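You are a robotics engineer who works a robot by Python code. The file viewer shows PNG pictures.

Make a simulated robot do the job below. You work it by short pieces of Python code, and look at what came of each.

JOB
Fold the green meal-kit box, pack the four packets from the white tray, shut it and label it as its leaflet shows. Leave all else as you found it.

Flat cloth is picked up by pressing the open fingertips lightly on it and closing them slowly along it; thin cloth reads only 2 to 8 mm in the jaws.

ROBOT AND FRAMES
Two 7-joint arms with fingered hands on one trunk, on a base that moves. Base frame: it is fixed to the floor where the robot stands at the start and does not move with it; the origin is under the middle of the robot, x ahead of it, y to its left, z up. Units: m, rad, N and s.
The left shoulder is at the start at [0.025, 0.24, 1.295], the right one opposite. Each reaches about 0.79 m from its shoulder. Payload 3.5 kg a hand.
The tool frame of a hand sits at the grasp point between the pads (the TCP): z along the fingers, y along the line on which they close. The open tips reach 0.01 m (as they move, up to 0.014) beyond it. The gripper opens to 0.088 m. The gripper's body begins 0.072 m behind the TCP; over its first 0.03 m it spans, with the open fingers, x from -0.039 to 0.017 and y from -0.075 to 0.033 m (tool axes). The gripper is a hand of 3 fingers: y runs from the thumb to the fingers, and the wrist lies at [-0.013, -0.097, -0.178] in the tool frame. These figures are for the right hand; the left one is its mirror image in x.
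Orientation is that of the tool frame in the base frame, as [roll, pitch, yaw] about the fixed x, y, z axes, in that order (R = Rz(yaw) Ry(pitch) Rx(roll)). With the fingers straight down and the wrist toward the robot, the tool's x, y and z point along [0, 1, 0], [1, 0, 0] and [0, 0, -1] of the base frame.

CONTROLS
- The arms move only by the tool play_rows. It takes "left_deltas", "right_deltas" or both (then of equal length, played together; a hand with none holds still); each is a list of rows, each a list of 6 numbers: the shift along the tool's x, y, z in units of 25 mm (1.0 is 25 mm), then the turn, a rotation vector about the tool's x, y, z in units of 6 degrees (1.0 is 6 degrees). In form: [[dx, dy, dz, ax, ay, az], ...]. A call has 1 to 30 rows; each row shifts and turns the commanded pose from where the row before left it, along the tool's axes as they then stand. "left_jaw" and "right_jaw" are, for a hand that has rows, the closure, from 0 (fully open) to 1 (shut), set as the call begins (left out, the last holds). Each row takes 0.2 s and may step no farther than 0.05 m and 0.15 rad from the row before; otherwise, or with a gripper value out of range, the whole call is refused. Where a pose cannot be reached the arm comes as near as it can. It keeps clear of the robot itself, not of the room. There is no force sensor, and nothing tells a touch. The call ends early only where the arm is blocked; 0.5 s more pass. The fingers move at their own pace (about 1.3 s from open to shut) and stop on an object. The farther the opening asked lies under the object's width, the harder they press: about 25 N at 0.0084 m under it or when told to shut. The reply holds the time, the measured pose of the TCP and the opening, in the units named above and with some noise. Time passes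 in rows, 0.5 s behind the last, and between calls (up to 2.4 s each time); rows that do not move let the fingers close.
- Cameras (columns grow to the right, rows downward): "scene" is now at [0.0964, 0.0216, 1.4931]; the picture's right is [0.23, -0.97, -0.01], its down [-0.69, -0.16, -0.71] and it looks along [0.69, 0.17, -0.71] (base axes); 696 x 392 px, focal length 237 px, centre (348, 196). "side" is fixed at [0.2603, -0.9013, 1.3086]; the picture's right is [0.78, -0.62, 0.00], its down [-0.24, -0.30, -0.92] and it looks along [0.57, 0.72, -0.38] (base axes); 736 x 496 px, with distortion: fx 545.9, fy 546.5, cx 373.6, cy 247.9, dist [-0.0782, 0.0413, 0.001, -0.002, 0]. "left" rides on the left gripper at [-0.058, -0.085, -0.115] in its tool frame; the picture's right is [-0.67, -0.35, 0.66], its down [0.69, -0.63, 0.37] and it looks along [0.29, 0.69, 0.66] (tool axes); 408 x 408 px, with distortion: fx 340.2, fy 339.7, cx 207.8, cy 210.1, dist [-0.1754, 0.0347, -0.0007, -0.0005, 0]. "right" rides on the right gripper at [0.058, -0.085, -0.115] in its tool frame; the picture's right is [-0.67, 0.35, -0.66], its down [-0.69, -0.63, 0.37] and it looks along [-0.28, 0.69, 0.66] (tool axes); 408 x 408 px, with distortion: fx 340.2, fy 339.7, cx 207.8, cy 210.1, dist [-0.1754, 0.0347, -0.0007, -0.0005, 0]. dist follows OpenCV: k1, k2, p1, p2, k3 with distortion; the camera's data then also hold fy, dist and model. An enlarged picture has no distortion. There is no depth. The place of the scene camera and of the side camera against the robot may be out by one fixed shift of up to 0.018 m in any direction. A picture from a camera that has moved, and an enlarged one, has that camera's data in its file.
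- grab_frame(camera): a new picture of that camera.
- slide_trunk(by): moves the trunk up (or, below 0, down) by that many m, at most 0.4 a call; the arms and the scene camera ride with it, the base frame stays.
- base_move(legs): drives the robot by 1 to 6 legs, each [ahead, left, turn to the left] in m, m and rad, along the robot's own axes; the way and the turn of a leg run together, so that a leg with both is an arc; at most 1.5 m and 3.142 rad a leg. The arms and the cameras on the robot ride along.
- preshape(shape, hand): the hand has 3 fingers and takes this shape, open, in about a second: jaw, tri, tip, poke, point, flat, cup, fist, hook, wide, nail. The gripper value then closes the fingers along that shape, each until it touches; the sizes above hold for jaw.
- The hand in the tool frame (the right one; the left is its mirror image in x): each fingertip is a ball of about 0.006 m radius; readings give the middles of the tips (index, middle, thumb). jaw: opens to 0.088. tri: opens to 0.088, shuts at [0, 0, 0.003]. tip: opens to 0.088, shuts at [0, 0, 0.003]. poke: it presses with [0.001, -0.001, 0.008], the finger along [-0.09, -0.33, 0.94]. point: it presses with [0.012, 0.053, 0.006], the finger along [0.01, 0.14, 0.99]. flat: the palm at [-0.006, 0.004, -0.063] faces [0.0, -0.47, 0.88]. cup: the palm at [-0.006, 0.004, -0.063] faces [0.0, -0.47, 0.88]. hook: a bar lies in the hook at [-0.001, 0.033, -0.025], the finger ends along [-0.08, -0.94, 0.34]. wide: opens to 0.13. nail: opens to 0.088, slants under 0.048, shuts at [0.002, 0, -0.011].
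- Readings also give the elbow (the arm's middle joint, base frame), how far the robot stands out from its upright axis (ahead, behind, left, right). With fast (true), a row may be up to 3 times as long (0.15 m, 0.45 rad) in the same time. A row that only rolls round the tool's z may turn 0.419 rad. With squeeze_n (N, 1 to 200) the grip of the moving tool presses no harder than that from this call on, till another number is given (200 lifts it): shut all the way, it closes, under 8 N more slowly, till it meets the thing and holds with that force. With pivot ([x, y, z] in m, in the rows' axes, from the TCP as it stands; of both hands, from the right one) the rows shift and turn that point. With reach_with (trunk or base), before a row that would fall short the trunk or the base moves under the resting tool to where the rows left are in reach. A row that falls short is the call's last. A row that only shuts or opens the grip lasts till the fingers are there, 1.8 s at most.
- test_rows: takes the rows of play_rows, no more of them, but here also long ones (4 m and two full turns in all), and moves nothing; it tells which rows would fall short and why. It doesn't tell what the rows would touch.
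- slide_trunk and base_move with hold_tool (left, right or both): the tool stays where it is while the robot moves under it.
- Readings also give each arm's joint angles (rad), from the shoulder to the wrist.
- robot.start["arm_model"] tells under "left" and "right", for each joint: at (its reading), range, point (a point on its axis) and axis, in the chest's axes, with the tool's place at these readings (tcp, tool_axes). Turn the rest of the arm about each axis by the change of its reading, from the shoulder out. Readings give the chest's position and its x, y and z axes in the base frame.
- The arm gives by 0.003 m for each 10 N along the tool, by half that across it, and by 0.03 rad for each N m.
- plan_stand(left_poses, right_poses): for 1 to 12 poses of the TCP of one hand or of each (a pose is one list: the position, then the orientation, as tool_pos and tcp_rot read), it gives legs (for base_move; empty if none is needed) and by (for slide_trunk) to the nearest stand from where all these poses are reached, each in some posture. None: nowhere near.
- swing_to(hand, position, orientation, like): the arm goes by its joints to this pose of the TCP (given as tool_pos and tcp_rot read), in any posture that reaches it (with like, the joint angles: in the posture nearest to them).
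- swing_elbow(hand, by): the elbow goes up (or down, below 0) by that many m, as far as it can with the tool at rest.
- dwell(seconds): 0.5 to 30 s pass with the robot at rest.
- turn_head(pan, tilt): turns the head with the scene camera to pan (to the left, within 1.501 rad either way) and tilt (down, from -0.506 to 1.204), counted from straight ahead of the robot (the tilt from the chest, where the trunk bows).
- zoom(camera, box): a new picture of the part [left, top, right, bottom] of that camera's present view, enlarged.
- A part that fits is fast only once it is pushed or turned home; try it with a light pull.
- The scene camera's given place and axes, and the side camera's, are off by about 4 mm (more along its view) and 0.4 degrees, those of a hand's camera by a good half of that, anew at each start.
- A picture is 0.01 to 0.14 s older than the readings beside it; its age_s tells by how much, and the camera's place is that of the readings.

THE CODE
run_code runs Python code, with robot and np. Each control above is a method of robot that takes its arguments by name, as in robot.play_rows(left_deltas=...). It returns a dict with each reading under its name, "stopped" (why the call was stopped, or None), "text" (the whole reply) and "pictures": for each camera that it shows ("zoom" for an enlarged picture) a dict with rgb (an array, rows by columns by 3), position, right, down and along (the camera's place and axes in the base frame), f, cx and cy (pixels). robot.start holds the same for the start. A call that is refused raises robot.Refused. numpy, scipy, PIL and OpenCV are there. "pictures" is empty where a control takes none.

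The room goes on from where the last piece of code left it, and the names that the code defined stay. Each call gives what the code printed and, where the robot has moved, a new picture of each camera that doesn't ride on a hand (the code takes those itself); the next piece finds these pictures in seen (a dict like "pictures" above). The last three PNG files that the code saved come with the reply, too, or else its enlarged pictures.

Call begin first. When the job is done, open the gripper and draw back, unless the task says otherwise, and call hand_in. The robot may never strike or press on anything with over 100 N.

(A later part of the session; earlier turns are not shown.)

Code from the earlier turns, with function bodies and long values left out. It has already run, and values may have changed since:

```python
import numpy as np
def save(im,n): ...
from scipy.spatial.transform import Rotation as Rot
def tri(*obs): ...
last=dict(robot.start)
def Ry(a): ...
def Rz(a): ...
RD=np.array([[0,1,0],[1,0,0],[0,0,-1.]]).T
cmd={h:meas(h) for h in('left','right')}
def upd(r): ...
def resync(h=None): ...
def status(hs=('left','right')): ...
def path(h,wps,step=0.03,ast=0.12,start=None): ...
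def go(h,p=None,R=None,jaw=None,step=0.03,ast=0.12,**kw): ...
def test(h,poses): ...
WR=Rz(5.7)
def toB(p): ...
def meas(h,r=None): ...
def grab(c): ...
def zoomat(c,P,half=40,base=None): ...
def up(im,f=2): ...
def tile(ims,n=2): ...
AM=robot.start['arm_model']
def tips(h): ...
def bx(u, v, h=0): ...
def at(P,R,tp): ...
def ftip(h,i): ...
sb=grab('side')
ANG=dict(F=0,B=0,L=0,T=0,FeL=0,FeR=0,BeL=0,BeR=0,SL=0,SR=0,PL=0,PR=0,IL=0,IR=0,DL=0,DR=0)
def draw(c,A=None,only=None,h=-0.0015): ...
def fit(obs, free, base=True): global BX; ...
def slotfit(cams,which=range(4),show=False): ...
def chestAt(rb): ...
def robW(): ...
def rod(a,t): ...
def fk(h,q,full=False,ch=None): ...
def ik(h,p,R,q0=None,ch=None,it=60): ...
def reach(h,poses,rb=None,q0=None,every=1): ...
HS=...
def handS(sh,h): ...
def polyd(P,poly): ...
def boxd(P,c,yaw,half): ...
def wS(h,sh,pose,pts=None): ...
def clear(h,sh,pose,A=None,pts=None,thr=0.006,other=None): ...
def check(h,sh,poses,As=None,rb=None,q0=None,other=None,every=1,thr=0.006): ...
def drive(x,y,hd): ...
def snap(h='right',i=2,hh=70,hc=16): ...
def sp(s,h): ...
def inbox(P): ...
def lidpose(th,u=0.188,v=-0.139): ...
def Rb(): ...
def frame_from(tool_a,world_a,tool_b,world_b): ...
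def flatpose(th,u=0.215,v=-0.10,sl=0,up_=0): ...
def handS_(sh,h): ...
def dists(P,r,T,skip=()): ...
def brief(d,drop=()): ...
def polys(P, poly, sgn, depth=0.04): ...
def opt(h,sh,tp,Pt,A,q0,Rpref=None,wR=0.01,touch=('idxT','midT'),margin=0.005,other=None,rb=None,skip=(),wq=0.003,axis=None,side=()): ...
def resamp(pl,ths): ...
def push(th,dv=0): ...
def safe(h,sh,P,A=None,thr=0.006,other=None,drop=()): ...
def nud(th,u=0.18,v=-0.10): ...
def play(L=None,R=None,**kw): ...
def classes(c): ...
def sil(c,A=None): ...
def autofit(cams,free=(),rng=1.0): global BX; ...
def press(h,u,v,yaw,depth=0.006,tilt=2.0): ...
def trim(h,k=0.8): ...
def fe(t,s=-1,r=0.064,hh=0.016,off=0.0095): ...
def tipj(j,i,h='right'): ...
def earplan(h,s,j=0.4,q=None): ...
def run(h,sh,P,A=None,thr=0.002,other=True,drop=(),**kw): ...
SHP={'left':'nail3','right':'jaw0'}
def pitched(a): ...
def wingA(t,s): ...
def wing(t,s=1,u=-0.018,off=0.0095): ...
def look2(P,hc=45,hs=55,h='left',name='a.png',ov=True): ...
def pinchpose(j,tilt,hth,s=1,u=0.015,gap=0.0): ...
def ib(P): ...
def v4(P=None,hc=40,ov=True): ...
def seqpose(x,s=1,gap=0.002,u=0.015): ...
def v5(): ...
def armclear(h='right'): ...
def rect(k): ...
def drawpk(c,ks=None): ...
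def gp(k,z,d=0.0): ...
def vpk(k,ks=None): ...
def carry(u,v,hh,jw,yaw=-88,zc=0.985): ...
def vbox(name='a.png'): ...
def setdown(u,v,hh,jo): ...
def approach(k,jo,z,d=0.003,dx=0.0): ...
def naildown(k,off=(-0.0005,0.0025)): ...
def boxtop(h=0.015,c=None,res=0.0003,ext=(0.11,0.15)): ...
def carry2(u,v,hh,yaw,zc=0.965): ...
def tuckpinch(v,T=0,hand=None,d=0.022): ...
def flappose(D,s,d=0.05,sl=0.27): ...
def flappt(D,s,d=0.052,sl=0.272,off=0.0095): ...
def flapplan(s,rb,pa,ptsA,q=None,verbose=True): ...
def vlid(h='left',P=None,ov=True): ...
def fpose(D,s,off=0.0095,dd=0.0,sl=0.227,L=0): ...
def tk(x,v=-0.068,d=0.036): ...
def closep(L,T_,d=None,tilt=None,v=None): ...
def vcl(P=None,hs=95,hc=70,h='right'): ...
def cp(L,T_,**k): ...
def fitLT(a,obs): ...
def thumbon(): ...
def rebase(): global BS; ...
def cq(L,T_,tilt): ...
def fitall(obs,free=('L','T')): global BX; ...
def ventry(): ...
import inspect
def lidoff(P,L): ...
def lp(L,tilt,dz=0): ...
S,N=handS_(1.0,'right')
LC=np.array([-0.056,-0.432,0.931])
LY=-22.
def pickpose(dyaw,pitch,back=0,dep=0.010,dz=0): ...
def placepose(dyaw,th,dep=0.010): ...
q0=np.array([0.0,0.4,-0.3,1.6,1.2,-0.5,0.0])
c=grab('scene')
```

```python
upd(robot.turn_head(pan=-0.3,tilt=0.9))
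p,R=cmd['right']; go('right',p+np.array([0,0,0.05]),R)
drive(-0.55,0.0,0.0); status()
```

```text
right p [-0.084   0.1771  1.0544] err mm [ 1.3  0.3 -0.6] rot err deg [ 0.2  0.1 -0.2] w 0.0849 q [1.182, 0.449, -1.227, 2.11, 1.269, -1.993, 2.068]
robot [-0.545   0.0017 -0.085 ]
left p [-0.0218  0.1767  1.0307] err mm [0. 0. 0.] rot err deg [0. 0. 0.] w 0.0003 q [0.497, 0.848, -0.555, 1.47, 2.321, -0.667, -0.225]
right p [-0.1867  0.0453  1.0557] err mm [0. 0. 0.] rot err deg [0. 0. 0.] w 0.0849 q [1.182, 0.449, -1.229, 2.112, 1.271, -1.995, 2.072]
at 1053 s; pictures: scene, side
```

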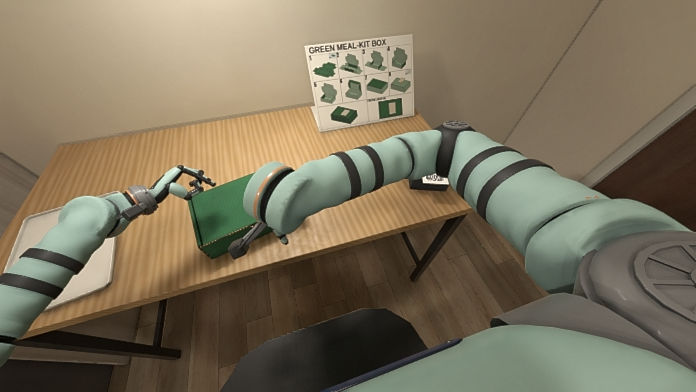

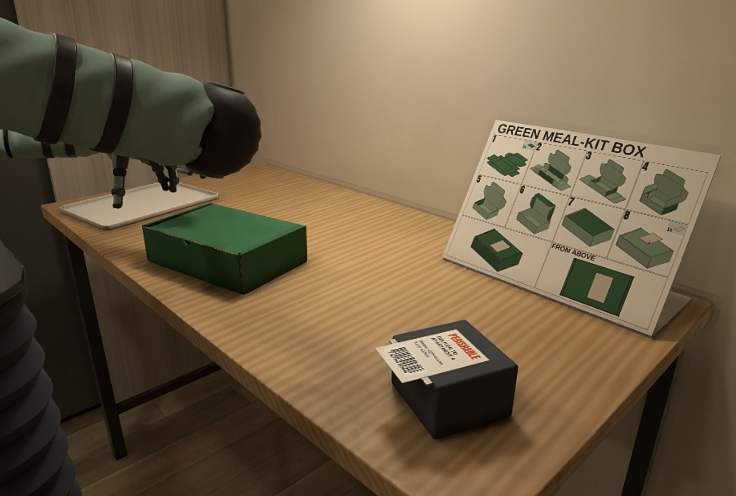

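```python
pl,Rl=cmd['left']; go('left',np.array([-0.05,0.36,1.07]),Rl)
tgt=(np.array([-0.12,-0.22,1.10]),Rz(0)@Ry(-90)@RD)
qt,e,pts=ik('right',*tgt,np.array([0.2,0.4,-0.4,1.2,0.3,1.0,-0.5]),it=150); print(qt,e)
qc=np.array(last['right_joint angles'])
for s in np.linspace(0,1,11):
    q=qc+(qt-qc)*s; p,R,pts,_=fk('right',q,True)
    print(round(s,1),np.round(p,3),np.round(R[:,2],2),np.round(pts[5],2),brief(clear('right',0.0,(p,R),None,pts,0.06,('left','poke',cmd['left']))))
```

```text
left p [-0.0484  0.3606  1.0706] err mm [1.6 0.6 0.6] rot err deg [0. 0. 0.] w 0.0003 q [0.353, 0.934, -0.073, 1.23, 2.553, -1.321, -0.141]
[-0.1847  0.3234 -0.3129  1.9547  0.5192  0.7519 -0.7928] 4.161477303507501e-05
0.0 [-0.19   0.046  1.058] [ 0.  0. -1.] [-0.28  0.    1.24] 
0.1 [-0.214  0.076  1.048] [-0.14  0.15 -0.98] [-0.27 -0.01  1.22] 
0.2 [-0.226  0.102  1.054] [-0.22  0.32 -0.92] [-0.26 -0.02  1.21] 
0.3 [-0.224  0.12   1.07 ] [-0.22  0.49 -0.84] [-0.25 -0.04  1.19] 
0.4 [-0.207  0.124  1.09 ] [-0.14  0.67 -0.73] [-0.24 -0.06  1.17] 
0.5 [-0.18  0.11  1.11] [ 0.01  0.8  -0.6 ] [-0.23 -0.08  1.15] 
0.6 [-0.148  0.076  1.124] [ 0.24  0.86 -0.45] [-0.23 -0.11  1.12] 
0.7 [-0.118  0.022  1.129] [ 0.5   0.81 -0.31] [-0.24 -0.14  1.09] 
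0.8 [-0.099 -0.049  1.126] [ 0.75  0.63 -0.19] [-0.25 -0.17  1.06] 
0.9 [-0.098 -0.132  1.115] [ 0.93  0.35 -0.08] [-0.27 -0.2   1.03] 
1.0 [-0.12 -0.22  1.1 ] [1. 0. 0.] [-0.3  -0.23  1.  ]
at 1055 s; pictures: scene, side
```

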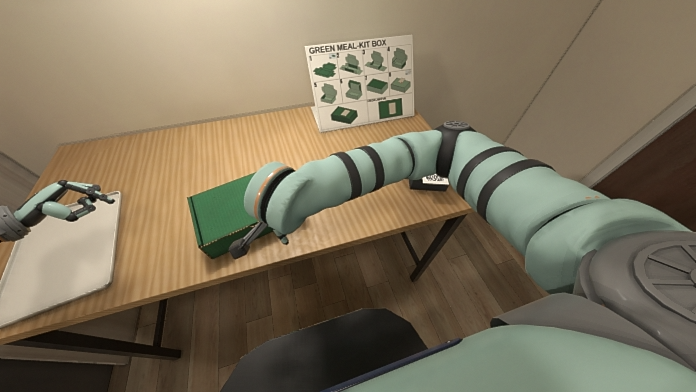

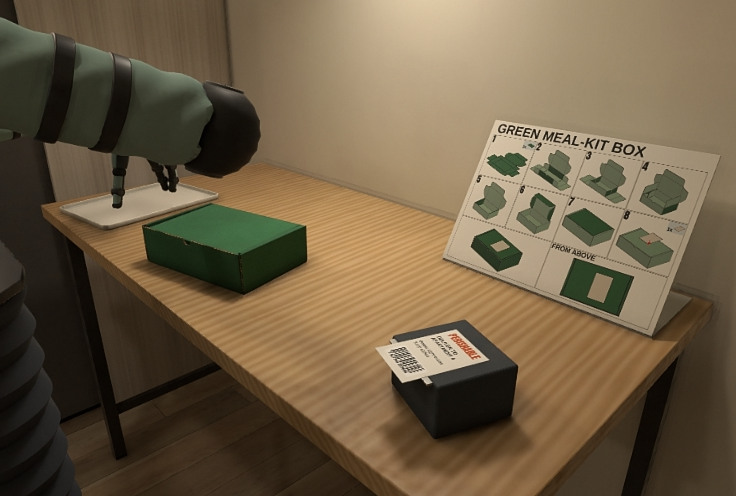

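```python
def swing(h,p,R,like=None):
    kw=dict(hand=h,position=[float(x) for x in toB(p)],orientation=[float(x) for x in Rot.from_matrix(WR@R).as_euler('xyz')])
    if like is not None: kw['like']=[float(x) for x in like]
    r=upd(robot.swing_to(**kw)); 
    if r['stopped']: print(r['text'])
    upd(robot.dwell(seconds=0.5)); resync(h); status([h])
try:
    swing('right',*tgt,like=qt)
except robot.Refused as e: print('REF',e)
```

```text
REF it found no way there; nothing moved
at 1055 s; pictures: scene, side
```

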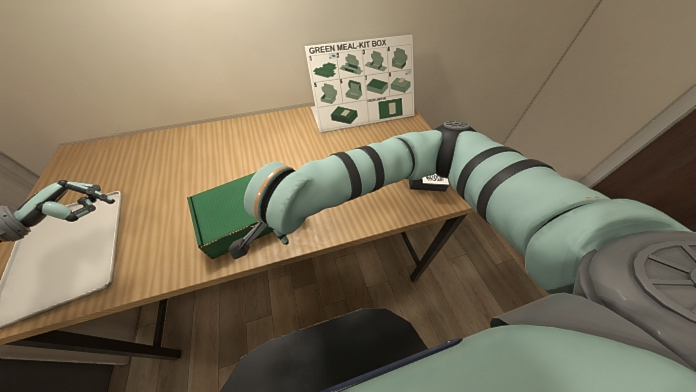

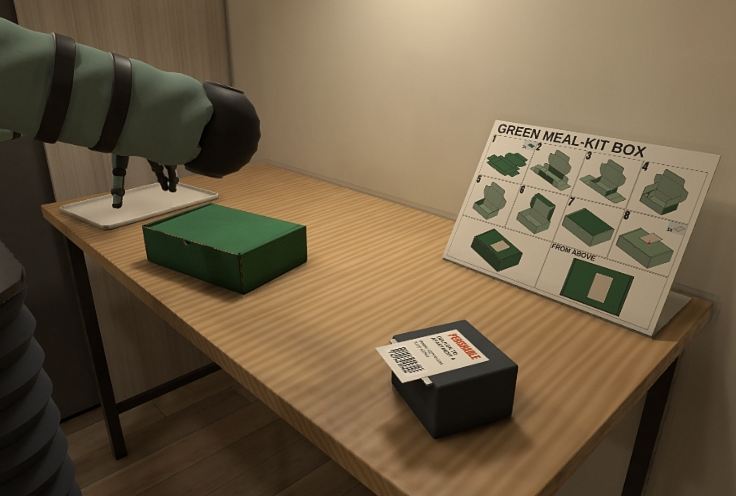

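```python
mid=(np.array([-0.10,-0.2,1.09]),Rz(10)@Ry(-50)@RD)
P=path('right',[mid],0.035,0.1)
check('right',0.0,P,every=2,thr=0.04)
run('right',0.0,P,thr=0.03)
```

```text
0 [ 1.1  0.5 -1.2  2.2  1.1 -2.   2. ]  {}
2 [ 1.   0.7 -1.2  2.3  0.8 -1.9  2. ]  {}
4 [ 0.9  0.9 -1.2  2.4  0.5 -1.7  1.9]  {}
6 [ 0.7  1.1 -1.2  2.4  0.1 -1.4  2. ]  {}
8 [ 0.6  1.2 -1.2  2.3 -0.3 -1.3  2.2]  {}
right p [-0.1004 -0.2001  1.0883] err mm [-0.4 -0.1 -1.7] rot err deg [-0.1  0.3  0.1] w 0.0849 q [0.731, 1.274, -1.312, 2.356, -0.279, -1.353, 2.257]
at 1058 s; pictures: scene, side
```

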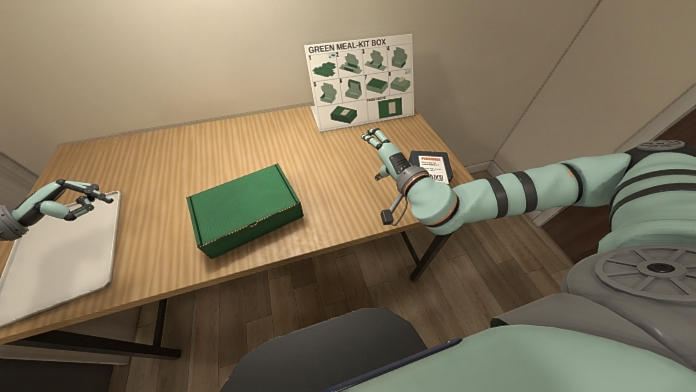

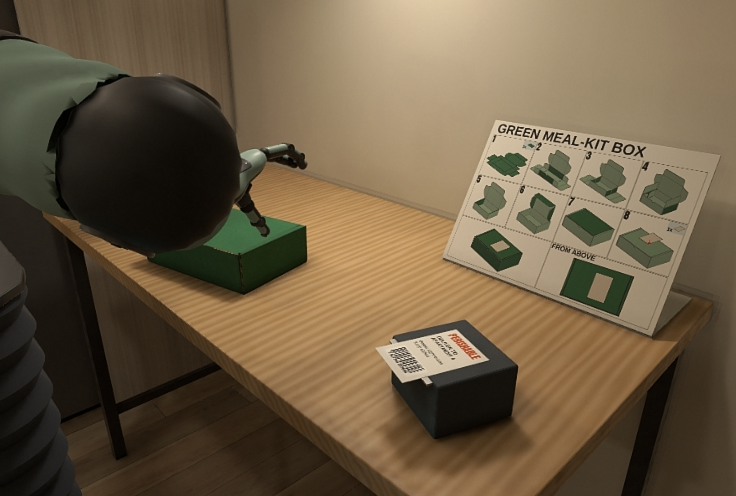

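```python
zc=zoomat('scene',bx(0,0,0.04),52); c_box=zc
ANG['L']=92; autofit([zc],(),0.5)
im1=draw(zc); bt=boxtop(0.075,zc,0.0004,(0.11,0.16))
qc=np.array(last['right_joint angles'])
for s in np.linspace(0,1,9):
    q=qc+(qt-qc)*s; p,R,pts,_=fk('right',q,True)
    print(round(s,1),np.round(p,3),np.round(R[:,2],2),np.round(pts[5],2),brief(clear('right',0.0,(p,R),None,pts,0.06,('left','poke',cmd['left']))))
try:
    swing('right',*tgt,like=qt)
except robot.Refused as e: print('REF',e)
save(tile([zc['rgb'],im1,bt]),'a.png')
```

```text
BX [-0.0109  0.1308 13.0989] {} 1532
0.0 [-0.102 -0.2    1.089] [ 0.75  0.13 -0.65] [-0.3  -0.25  1.13] 
0.1 [-0.117 -0.156  1.039] [ 0.61  0.18 -0.78] [-0.29 -0.23  1.12] 
0.2 [-0.138 -0.109  1.012] [ 0.5   0.27 -0.83] [-0.28 -0.21  1.1 ] 
0.4 [-0.155 -0.066  1.009] [ 0.44  0.4  -0.8 ] [-0.28 -0.2   1.09] 
0.5 [-0.162 -0.038  1.027] [ 0.47  0.55 -0.7 ] [-0.28 -0.2   1.08] 
0.6 [-0.156 -0.033  1.058] [ 0.57  0.64 -0.51] [-0.28 -0.2   1.07] 
0.8 [-0.138 -0.062  1.089] [ 0.74  0.61 -0.29] [-0.28 -0.2   1.05] 
0.9 [-0.12  -0.126  1.106] [ 0.91  0.4  -0.09] [-0.28 -0.22  1.03] 
1.0 [-0.12  -0.221  1.097] [ 1.  0. -0.] [-0.3  -0.23  1.  ] 
REF it found no way there; nothing moved
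at 1058 s; pictures: scene, side, a.png
```

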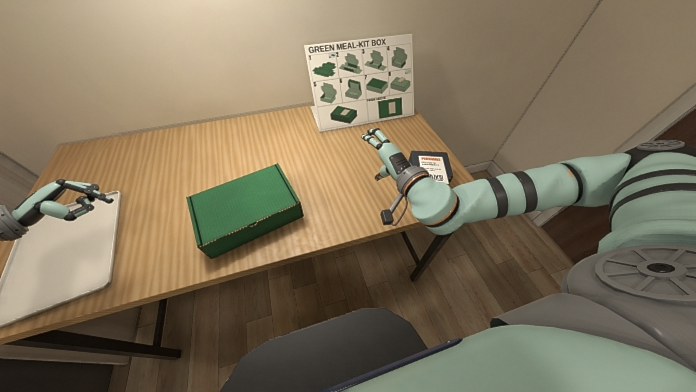

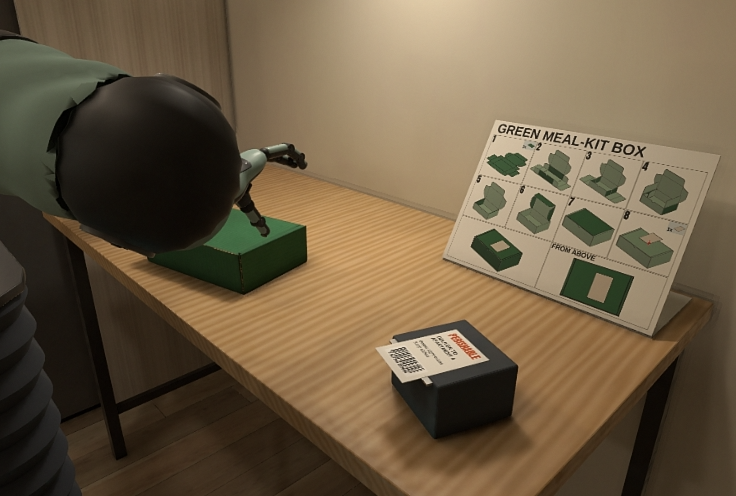

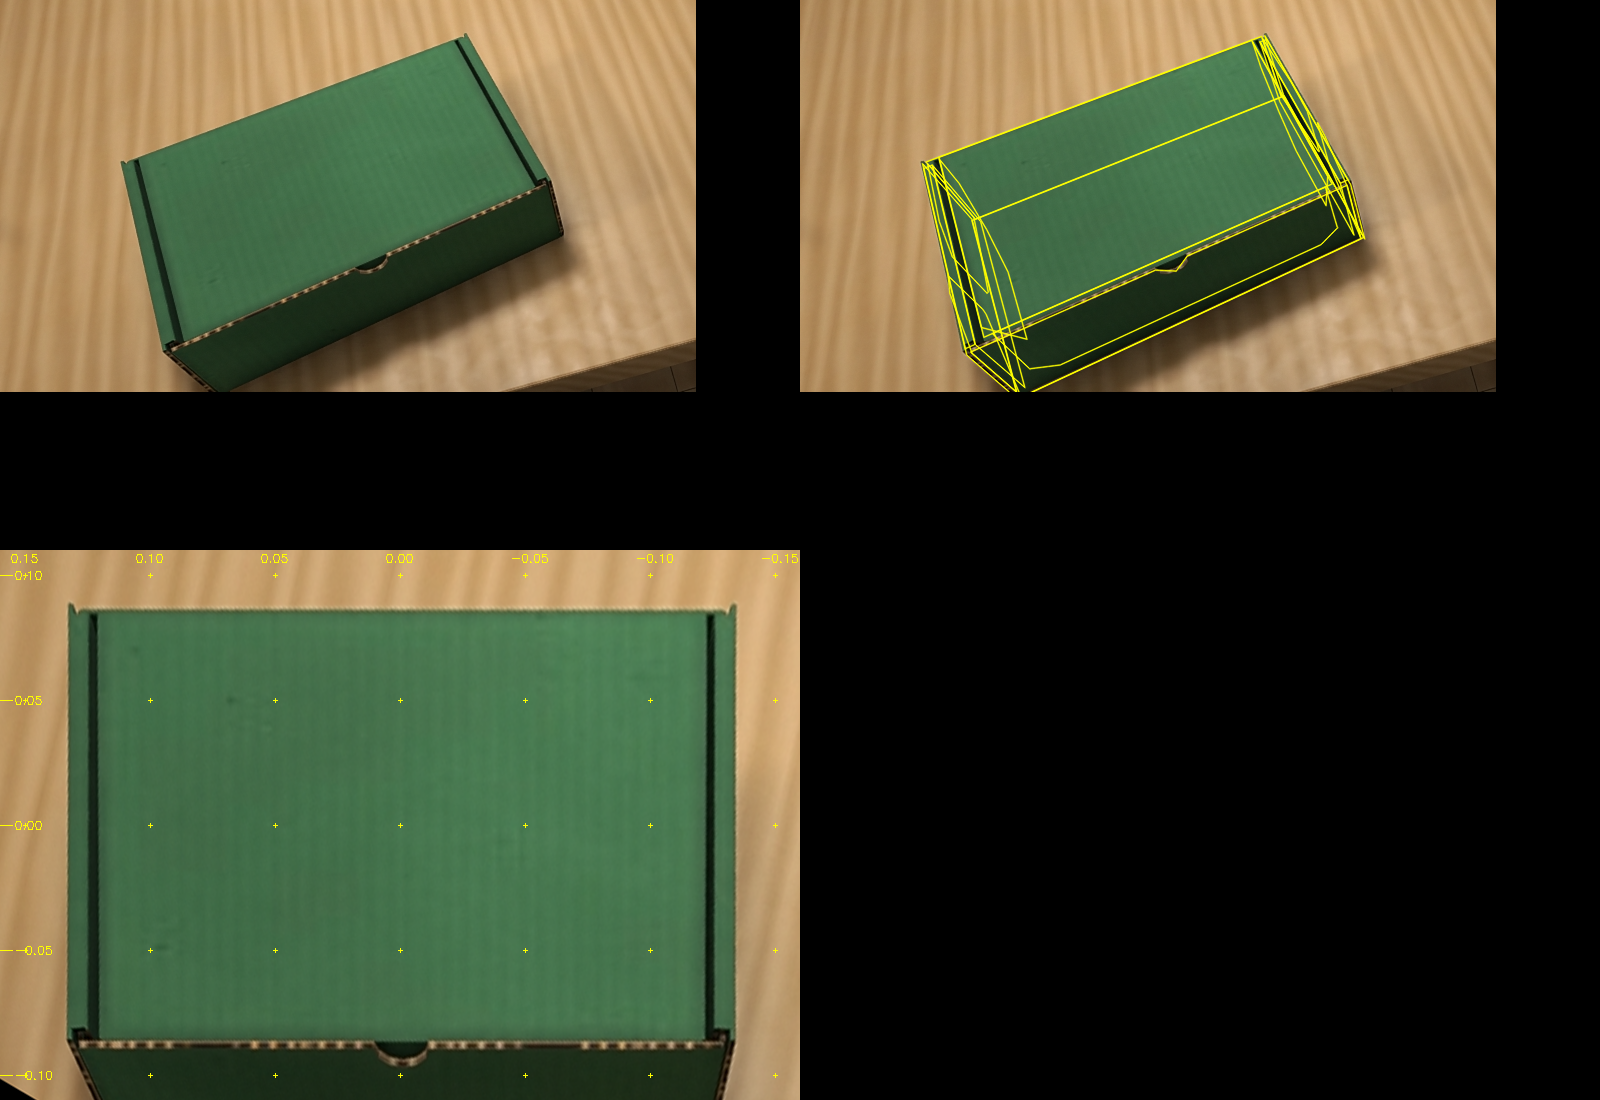

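```python
p,R=cmd['right']; go('right',p+np.array([0.03,0,0.05]),R)
qc=np.array(last['right_joint angles'])
tgt=(np.array([-0.11,-0.2,1.11]),Rz(0)@Ry(-90)@RD)
qt,e,pts=ik('right',*tgt,qt,it=150)
for s in (0.4,0.7,1.0):
    q=qc+(qt-qc)*s; p,R,pts,_=fk('right',q,True); print(s,np.round(q,2),np.round(p,3))
    try: swing('right',p,R,like=q)
    except robot.Refused as e: print('REF',e); break
```

```text
right p [-0.0705 -0.2003  1.1406] err mm [-0.5 -0.3  0.6] rot err deg [-0.1  0.4 -0.1] w 0.0849 q [0.871, 1.323, -1.248, 2.358, -0.089, -1.283, 2.182]
0.4 [ 0.46  0.9  -0.88  2.2   0.17 -0.49  0.97] [-0.137 -0.048  1.055]
right p [-0.1374 -0.0474  1.0555] err mm [0. 0. 0.] rot err deg [0. 0. 0.] w 0.0849 q [0.464, 0.897, -0.88, 2.208, 0.183, -0.51, 0.965]
0.7 [ 0.16  0.59 -0.61  2.08  0.36  0.1   0.06] [-0.134 -0.035  1.112]
right p [-0.1351 -0.0352  1.1108] err mm [0. 0. 0.] rot err deg [0. 0. 0.] w 0.0849 q [0.775, 0.983, -1.384, 2.114, -1.241, -0.911, 2.534]
1.0 [-0.15  0.27 -0.33  1.97  0.55  0.7  -0.85] [-0.11  -0.2    1.111]
REF it found no way there; nothing moved
at 1063 s; pictures: scene, side
```

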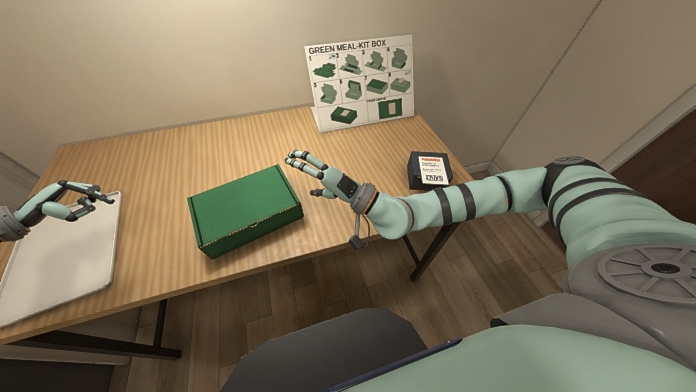

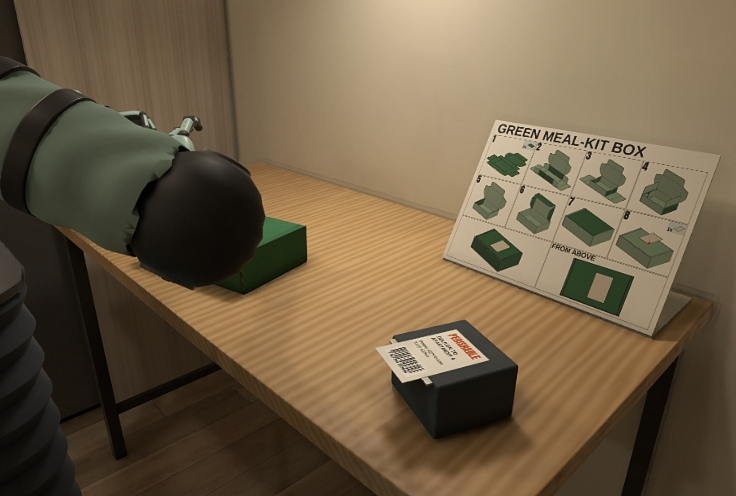

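```python
for dy in (20,):
    pre=pickpose(dy,5,0.05,dz=0.10)
    wp=[(np.array([-0.12,-0.2,1.08]),Rz(10)@Ry(-80)@RD),pre,pickpose(dy,5,0.05),pickpose(dy,5)]
    P=path('right',wp,0.04,0.12); q=check('right',0.6,P,every=3,thr=0.008)
    print(q)
    pp_=placepose(dy,15)
    P2=path('right',[pickpose(dy,5,0.03,dz=0.1),(pp_[0]+[0,0,0.06],pp_[1]),pp_],0.04,0.12,start=P[-1]); q=check('right',1.0,P2,q0=q,every=3,thr=0.008); print(q)
ls=zoomat('side',LC,42,sb); lc=zoomat('scene',LC,22)
save(tile([up(ls['rgb'],1.3),up(lc['rgb'],1.3)]),'a.png')
```

```text
0 [ 0.7  1.  -1.4  2.1 -1.2 -1.   2.5]  {}
3 [ 0.5  1.  -1.3  2.1 -1.1 -1.3  2.6]  {}
6 [ 0.4  1.1 -1.2  2.  -1.1 -1.6  2.7]  {}
9 [ 0.2  1.2 -1.1  1.9 -1.2 -1.7  3. ] FAIL 0.003 {}
10 [-0.   1.1 -0.8  1.8 -1.3 -1.5  3. ] FAIL 0.013 {}
11 [-0.2  1.  -0.6  1.7 -1.5 -1.4  3. ] FAIL 0.028 {}
12 [-0.1  0.9 -0.6  1.6 -1.6 -1.5  3. ] FAIL 0.044 {}
13 [-0.1  0.9 -0.7  1.4 -1.6 -1.6  3. ] FAIL 0.062 {}
14 [-0.   0.8 -0.7  1.3 -1.6 -1.6  3. ] FAIL 0.083 {}
15 [ 0.   0.8 -0.7  1.2 -1.6 -1.6  3. ] FAIL 0.090 {}
16 [ 0.1  0.8 -0.7  1.1 -1.6 -1.6  3. ] FAIL 0.098 {'thbT-disp': 0}
[ 0.1022  0.77   -0.7473  1.0955 -1.5669 -1.6055  2.972 ]
0 [ 0.   0.9 -0.7  1.3 -1.6 -1.5  3. ] FAIL 0.073 {}
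1 [-0.1  0.9 -0.6  1.5 -1.6 -1.4  3. ] FAIL 0.051 {}
2 [-0.1  1.  -0.5  1.7 -1.6 -1.4  3. ] FAIL 0.031 {}
3 [-0.1  0.9 -0.6  1.7 -1.6 -1.3  3. ] FAIL 0.016 {}
6 [ 0.   0.8 -0.7  1.8 -1.6 -1.2  2.8]  {}
9 [ 0.2  0.6 -0.9  1.8 -1.6 -1.   2.7]  {}
12 [ 0.3  0.4 -1.   1.6 -1.6 -0.9  2.6]  {}
15 [ 0.5  0.2 -1.1  1.3 -1.6 -0.9  2.6]  {}
[ 0.5521  0.087  -1.109   1.0312 -1.7374 -1.0404  2.9234]
at 1063 s; pictures: a.png
```

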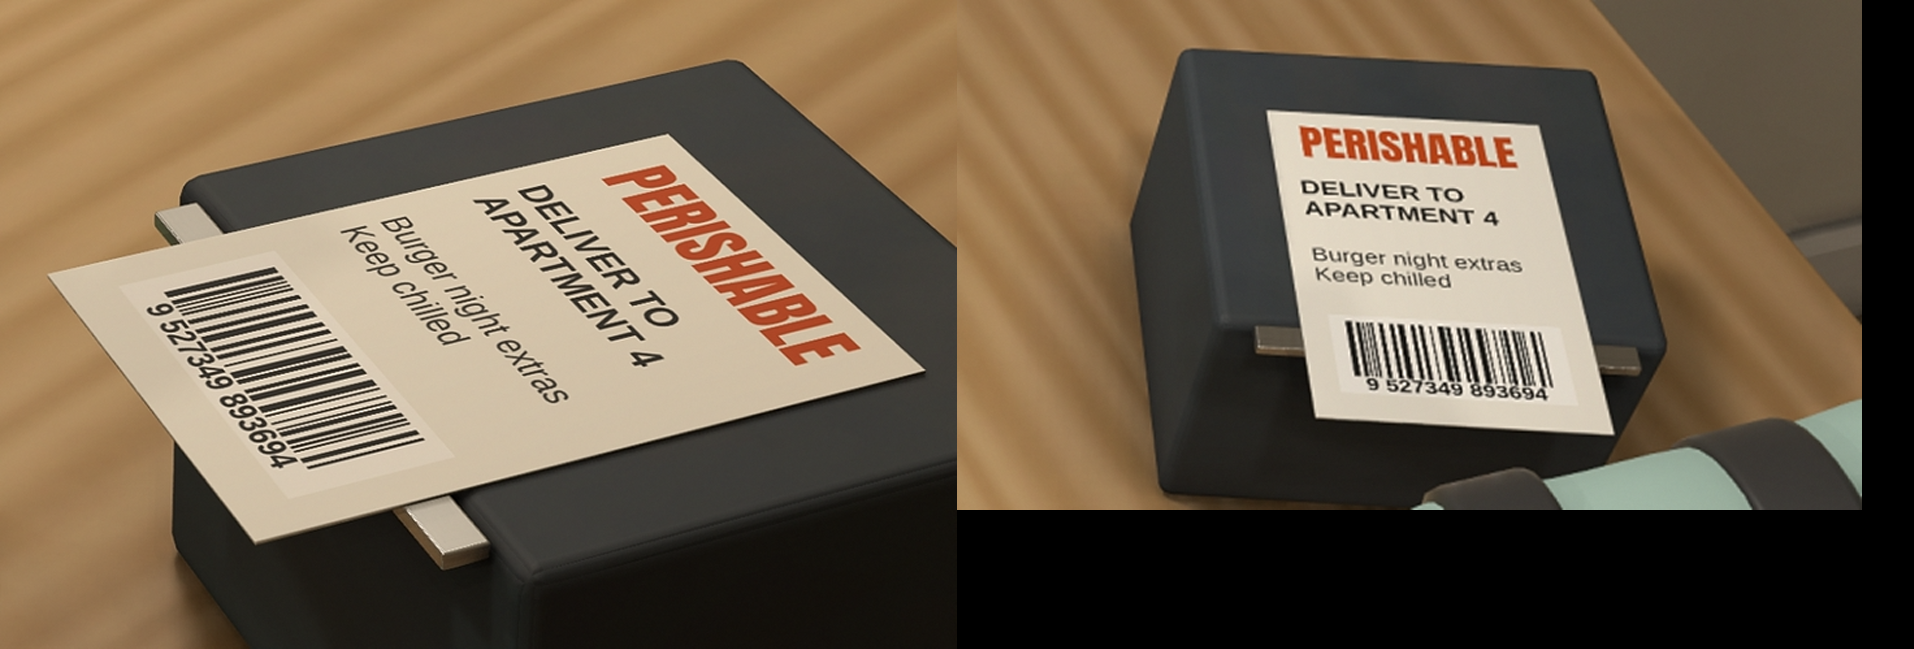

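```python
f=lambda u,v,o=0:((u-o+0.5)/1.3-0.5,(v+0.5)/1.3-0.5)
obs={'NL':((48,273),(1316,417)),'NR':((256,543),(1615,435)),'FR':((925,370),(1539,125)),'FL':((668,134),(1267,111)),'bL':((155,211),(1256,347)),'bR':((443,555),(1641,367))}
LP={}
for k,(a,b) in obs.items():
    p,e=tri((ls,*f(*a)),(lc,*f(*b,957))); LP[k]=p; print(k,np.round(p,4),round(e*1000,1))
C=np.array([LP[k] for k in('NL','NR','FR','FL')]); LC=C.mean(0); d=(C[2]+C[3]-C[0]-C[1])/2; LY=np.degrees(np.arctan2(d[1],d[0]))
print(LC,LY,np.linalg.norm(d),np.linalg.norm(C[0]-C[1]),np.linalg.norm(C[2]-C[3]))
print((np.array(list(LP.values()))-LC)@Rz(LY))
rng=np.random.default_rng(0); rg=np.array(AM['right']['range'])
for nm,ps in [('pick',pickpose(20,5)),('place',placepose(20,15))]:
    out=[]
    for i in range(25):
        q0=np.array([rng.uniform(-0.3,0.8),rng.uniform(0,1.2),rng.uniform(-1.5,0.5),1.3,rng.uniform(-2.6,2.6),rng.choice([-1,1]),rng.uniform(-2.7,2.7)])
        q,e,pts=ik('right',*ps,q0,it=120)
        if e<0.001: out.append(np.round(q,2).tolist())
    print(nm); [print(o) for o in sorted(out,key=lambda o:(o[5]>0,o[4]))]
```

```text
NL [-0.0989 -0.3789  0.9344] 0.2
NR [-0.1267 -0.4495  0.9344] 0.2
FR [-0.0211 -0.491   0.9344] 0.1
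FL [ 0.0066 -0.4205  0.9341] 0.2
bL [-0.0718 -0.3763  0.933 ] 0.2
bR [-0.1083 -0.4691  0.9336] 0.1
[-0.06   -0.435   0.9343] -21.49897297522886 0.11342972861321565 0.07587737130116581 0.07569575167213581
[[-0.0567  0.0379  0.0001]
 [-0.0567 -0.0379  0.    ]
 [ 0.0567 -0.0378  0.0001]
 [ 0.0567  0.0378 -0.0002]
 [-0.0324  0.0503 -0.0013]
 [-0.0324 -0.0494 -0.0007]]
pick
[-0.03, 0.27, 0.24, 1.08, -2.83, -1.26, -2.43]
[-0.03, 0.52, -0.21, 1.08, -2.23, -1.34, -2.69]
[0.12, 0.0, 0.8, 1.09, 2.83, -1.4, -2.04]
[0.11, 0.01, 0.77, 1.09, -1.07, 1.39, 0.29]
[0.07, 0.06, 0.65, 1.08, -0.92, 1.34, 0.24]
[0.05, 0.09, 0.59, 1.08, -0.84, 1.32, 0.22]
[0.03, 0.13, 0.51, 1.08, -0.74, 1.3, 0.18]
[-0.03, 0.27, 0.24, 1.08, -0.38, 1.26, 0.01]
[-0.03, 0.31, 0.17, 1.08, -0.3, 1.26, -0.03]
[-0.04, 0.33, 0.14, 1.08, -0.25, 1.26, -0.06]
[-0.04, 0.38, 0.05, 1.08, -0.14, 1.27, -0.12]
[-0.03, 0.54, -0.23, 1.08, 0.19, 1.35, -0.32]
[-0.01, 0.6, -0.35, 1.08, 0.3, 1.4, -0.4]
[0.1, 0.77, -0.74, 1.09, 0.6, 1.61, -0.62]
[0.24, 0.88, -1.1, 1.09, 0.79, 1.83, -0.78]
place
[0.46, 0.03, -0.94, 1.03, -2.01, -0.93, 2.97]
[0.5, 0.06, -1.01, 1.03, -1.89, -0.97, 2.94]
[0.62, 0.12, -1.24, 1.03, -1.54, -1.14, 2.92]
[0.72, 0.14, -1.41, 1.04, -1.31, -1.27, 2.93]
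[0.21, -0.37, -0.15, 1.01, 2.82, -0.82, -2.63]
[0.21, -0.37, -0.15, 1.01, 2.82, -0.82, -2.63]
[0.21, -0.37, -0.15, 1.01, -0.75, 0.82, 0.09]
[0.21, -0.37, -0.15, 1.01, -0.75, 0.82, 0.09]
[0.21, -0.37, -0.15, 1.01, -0.75, 0.82, 0.09]
[0.21, -0.37, -0.15, 1.01, -0.75, 0.82, 0.09]
[0.21, -0.37, -0.16, 1.01, -0.74, 0.82, 0.08]
[0.22, -0.36, -0.17, 1.01, -0.71, 0.81, 0.07]
[0.22, -0.34, -0.2, 1.01, -0.67, 0.81, 0.05]
[0.22, -0.34, -0.21, 1.01, -0.64, 0.8, 0.04]
[0.26, -0.22, -0.42, 1.02, -0.25, 0.76, -0.15]
[0.45, 0.02, -0.9, 1.03, 0.58, 0.9, -0.63]
[0.46, 0.02, -0.92, 1.03, 0.62, 0.92, -0.65]
[0.55, 0.08, -1.1, 1.03, 0.83, 1.03, -0.77]
[0.65, 0.13, -1.29, 1.03, 1.03, 1.17, -0.87]
at 1063 s; pictures: none, as the robot has not moved
```

```python
q4=np.array([0.464,0.897,-0.88,2.208,0.183,-0.51,0.965])
for q in (q4,qt):
    p,R,pts,_=fk('right',q,True); print(np.round(q,2),np.round(p,3))
    try: swing('right',p,R,like=q)
    except robot.Refused as e: print('REF',e); break
```

```text
[ 0.46  0.9  -0.88  2.21  0.18 -0.51  0.96] [-0.138 -0.047  1.057]
right p [-0.1372 -0.0464  1.0574] err mm [0. 0. 0.] rot err deg [0. 0. 0.] w 0.0849 q [0.457, 0.89, -0.867, 2.217, 0.199, -0.525, 0.951]
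[-0.15  0.27 -0.33  1.97  0.55  0.7  -0.85] [-0.111 -0.2    1.11 ]
REF it found no way there; nothing moved
at 1065 s; pictures: scene, side
```

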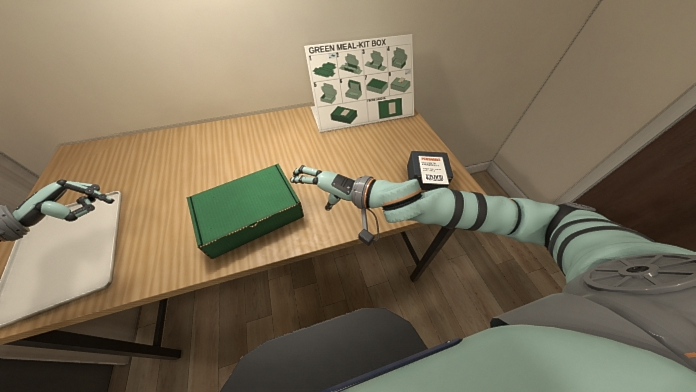

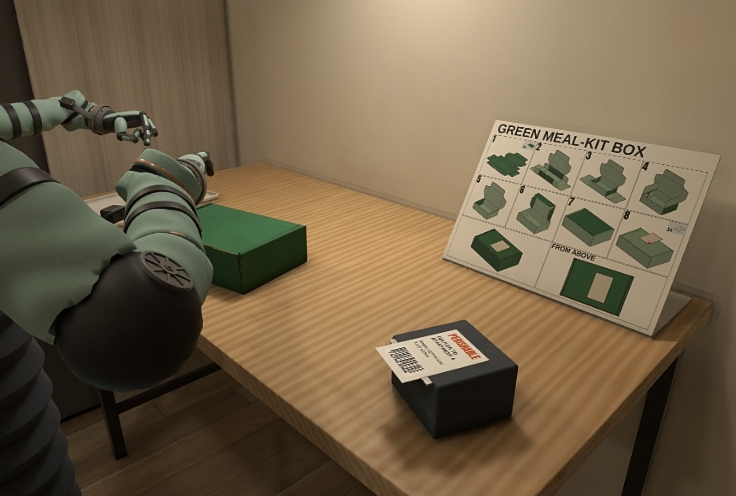

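```python
qc=np.array(last['right_joint angles'])
def jpath(qa,qb,n): return [fk('right',qa+(qb-qa)*s) for s in np.linspace(0,1,n+1)[1:]]
P=jpath(qc,qt,20)
print(test('right',P))
qb=np.array([0.3,0.75,-0.7,1.8,0.2,0.8,0.0]); print(fk('right',qb))
print(test('right',jpath(qc,qb,20)))
```

```text
every row is in reach
right fingertips at the last pose, as now bent (base frame): [[0.59, -0.277, 1.159], [0.592, -0.291, 1.16], [0.589, -0.283, 1.06]]
(array([-0.1118, -0.0859,  1.1205]), array([[-0.7686, -0.0926,  0.633 ],
       [ 0.618 ,  0.1481,  0.7721],
       [-0.1652,  0.9846, -0.0566]]))
every row is in reach
right fingertips at the last pose, as now bent (base frame): [[0.567, -0.158, 1.167], [0.579, -0.164, 1.17], [0.581, -0.175, 1.071]]
at 1065 s; pictures: scene, side
```

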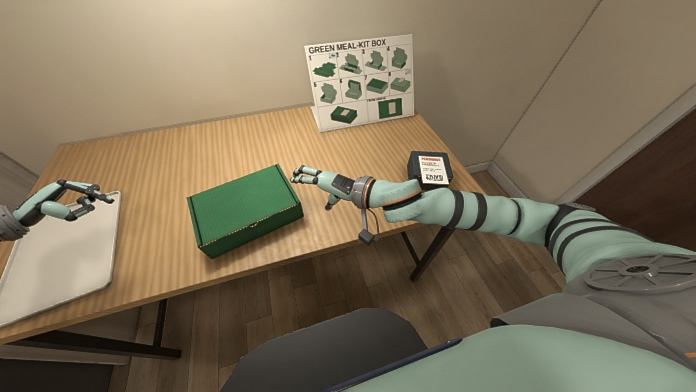

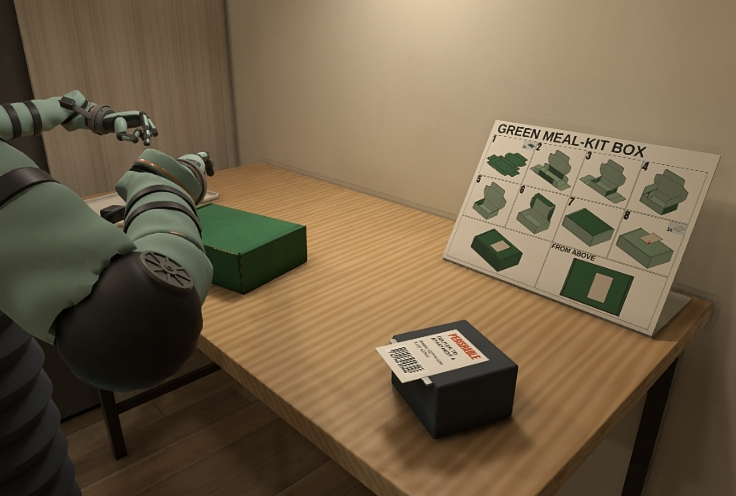

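```python
qb=qc.copy(); qb[5]=0.55
P=jpath(qc,qb,9); print([np.round(p,3).tolist() for p,R in P]); print(test('right',P))
play(R=P)
```

```text
[[-0.152, -0.032, 1.072], [-0.165, -0.02, 1.086], [-0.178, -0.01, 1.101], [-0.192, -0.003, 1.117], [-0.206, 0.002, 1.134], [-0.22, 0.004, 1.152], [-0.234, 0.003, 1.17], [-0.247, 0.0, 1.188], [-0.26, -0.006, 1.206]]
every row is in reach
right fingertips at the last pose, as now bent (base frame): [[0.432, -0.095, 1.252], [0.445, -0.091, 1.247], [0.402, -0.113, 1.159]]
right p [-0.2588 -0.0059  1.205 ] err mm [ 0.9 -0.2 -0.7] rot err deg [-0.1  0.2  0.5] w 0.0849 q [0.466, 0.897, -0.874, 2.22, 0.209, 0.552, 0.946]
at 1068 s; pictures: scene, side
```

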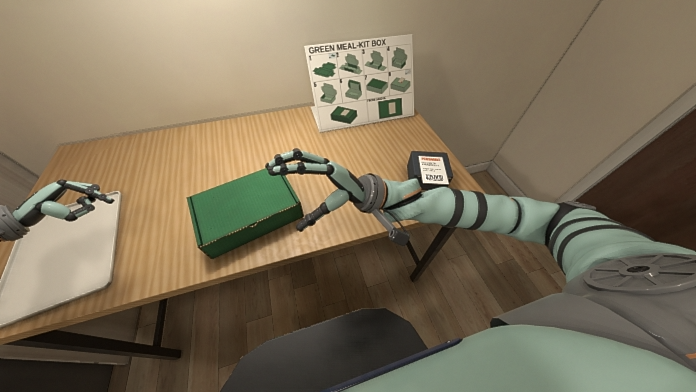

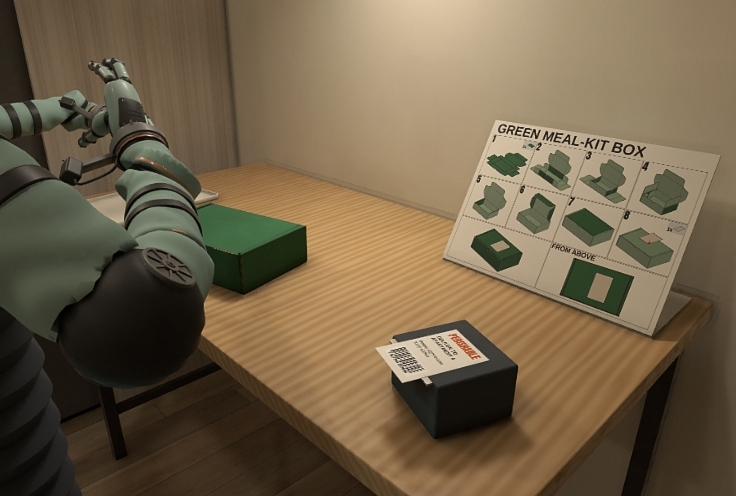

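```python
HLn=0.0567; TP=np.array([-0.001,-0.0005,0.003])
def pickpose(dyaw,pitch,back=0,dep=0.012,dz=0):
    R=Rz(LY+dyaw)@Ry(-(90-pitch))@RD
    P=LC+Rz(LY)@np.array([-HLn+dep,0,dz])-back*(Rz(LY+dyaw)@np.array([1.,0,0]))
    return at(P,R,TP)
qn=np.array([-0.03,0.5,-0.2,1.1,0.15,1.3,-0.3])
for pt in (0,3,5):
    ps=pickpose(20,pt); q,e,pts=ik('right',*ps,qn); print(pt,np.round(q,2),brief(clear('right',0.6,ps,None,pts,0.03)))
pre=pickpose(20,3,0.06,dz=0.05); qp,e,pts=ik('right',*pre,qn); print(qp,e)
qc=np.array(last['right_joint angles'])
P=jpath(qc,qp,24); P[-1]=pre
print(max(np.linalg.norm(a[0]-b[0]) for a,b in zip(P[:-1],P[1:])))
print([np.round(p,2).tolist() for p,R in P[::3]])
print(safe('right',0.3,P,thr=0.03), test('right',P))
```

```text
0 [ 0.05  0.49 -0.2   0.92  0.06  1.52 -0.33] palm-table:25 ring-table:9 wrist-table:29 cam-table:24 idx2-disp:28 idxT-disp:20 midT-disp:20 thb2-disp:11 thbT-disp:-2
3 [ 0.01  0.51 -0.2   1.01  0.11  1.41 -0.3 ] ring-table:14 cam-table:29 idx2-disp:28 idxT-disp:20 midT-disp:20 thb2-disp:12 thbT-disp:-1
5 [-0.02  0.52 -0.19  1.07  0.14  1.33 -0.29] ring-table:17 idx2-disp:28 idxT-disp:20 midT-disp:20 thb2-disp:13 thbT-disp:-1
[-0.2728  0.5774 -0.1294  1.4533  0.2316  1.2284 -0.3263] 3.109079425960943e-06
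0.029354430727661095
[[-0.25, -0.01, 1.2], [-0.21, -0.04, 1.19], [-0.17, -0.08, 1.17], [-0.14, -0.12, 1.15], [-0.12, -0.17, 1.12], [-0.11, -0.24, 1.09], [-0.12, -0.3, 1.05], [-0.14, -0.37, 1.01]]
True every row is in reach
right fingertips at the last pose, as now bent (base frame): [[0.562, -0.498, 1.034], [0.564, -0.511, 1.035], [0.556, -0.503, 0.936]]
at 1068 s; pictures: scene, side
```

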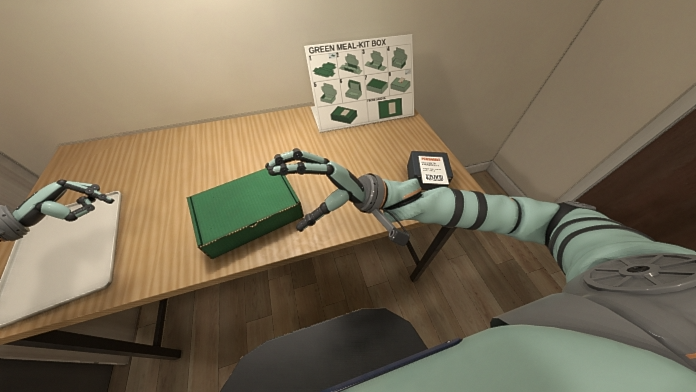

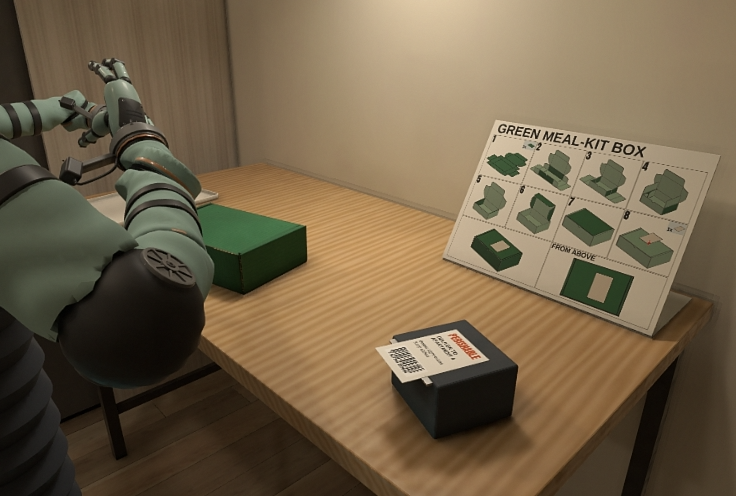

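```python
play(R=P,rj=0.55); SHP['right']=0.55
def vlab(P=None,hs=60,hc=30,name='a.png'):
    P=LC+np.array([-0.04,0.01,0]) if P is None else P
    a=zoomat('side',P,hs,sb); b=zoomat('scene',P,hc); g=grab('right')
    save(tile([a['rgb'],b['rgb'],up(g['rgb'],1.3)]),name); return a,b,g
a,b,g=vlab(); print(tips('right'), last['right_elbow'])
```

```text
right p [-0.164  -0.4182  0.9861] err mm [ 0.5 -2.2  1.1] rot err deg [-0.1 -0.   0.5] w 0.0391 q [-0.279, 0.452, 0.037, 1.456, 0.019, 1.148, -0.134]
[[-0.1588 -0.4134  1.0118]
 [-0.1595 -0.427   1.0115]
 [-0.1641 -0.4178  0.96  ]] [0.1214, -0.4999, 1.0295]
at 1073 s; pictures: scene, side, a.png
```

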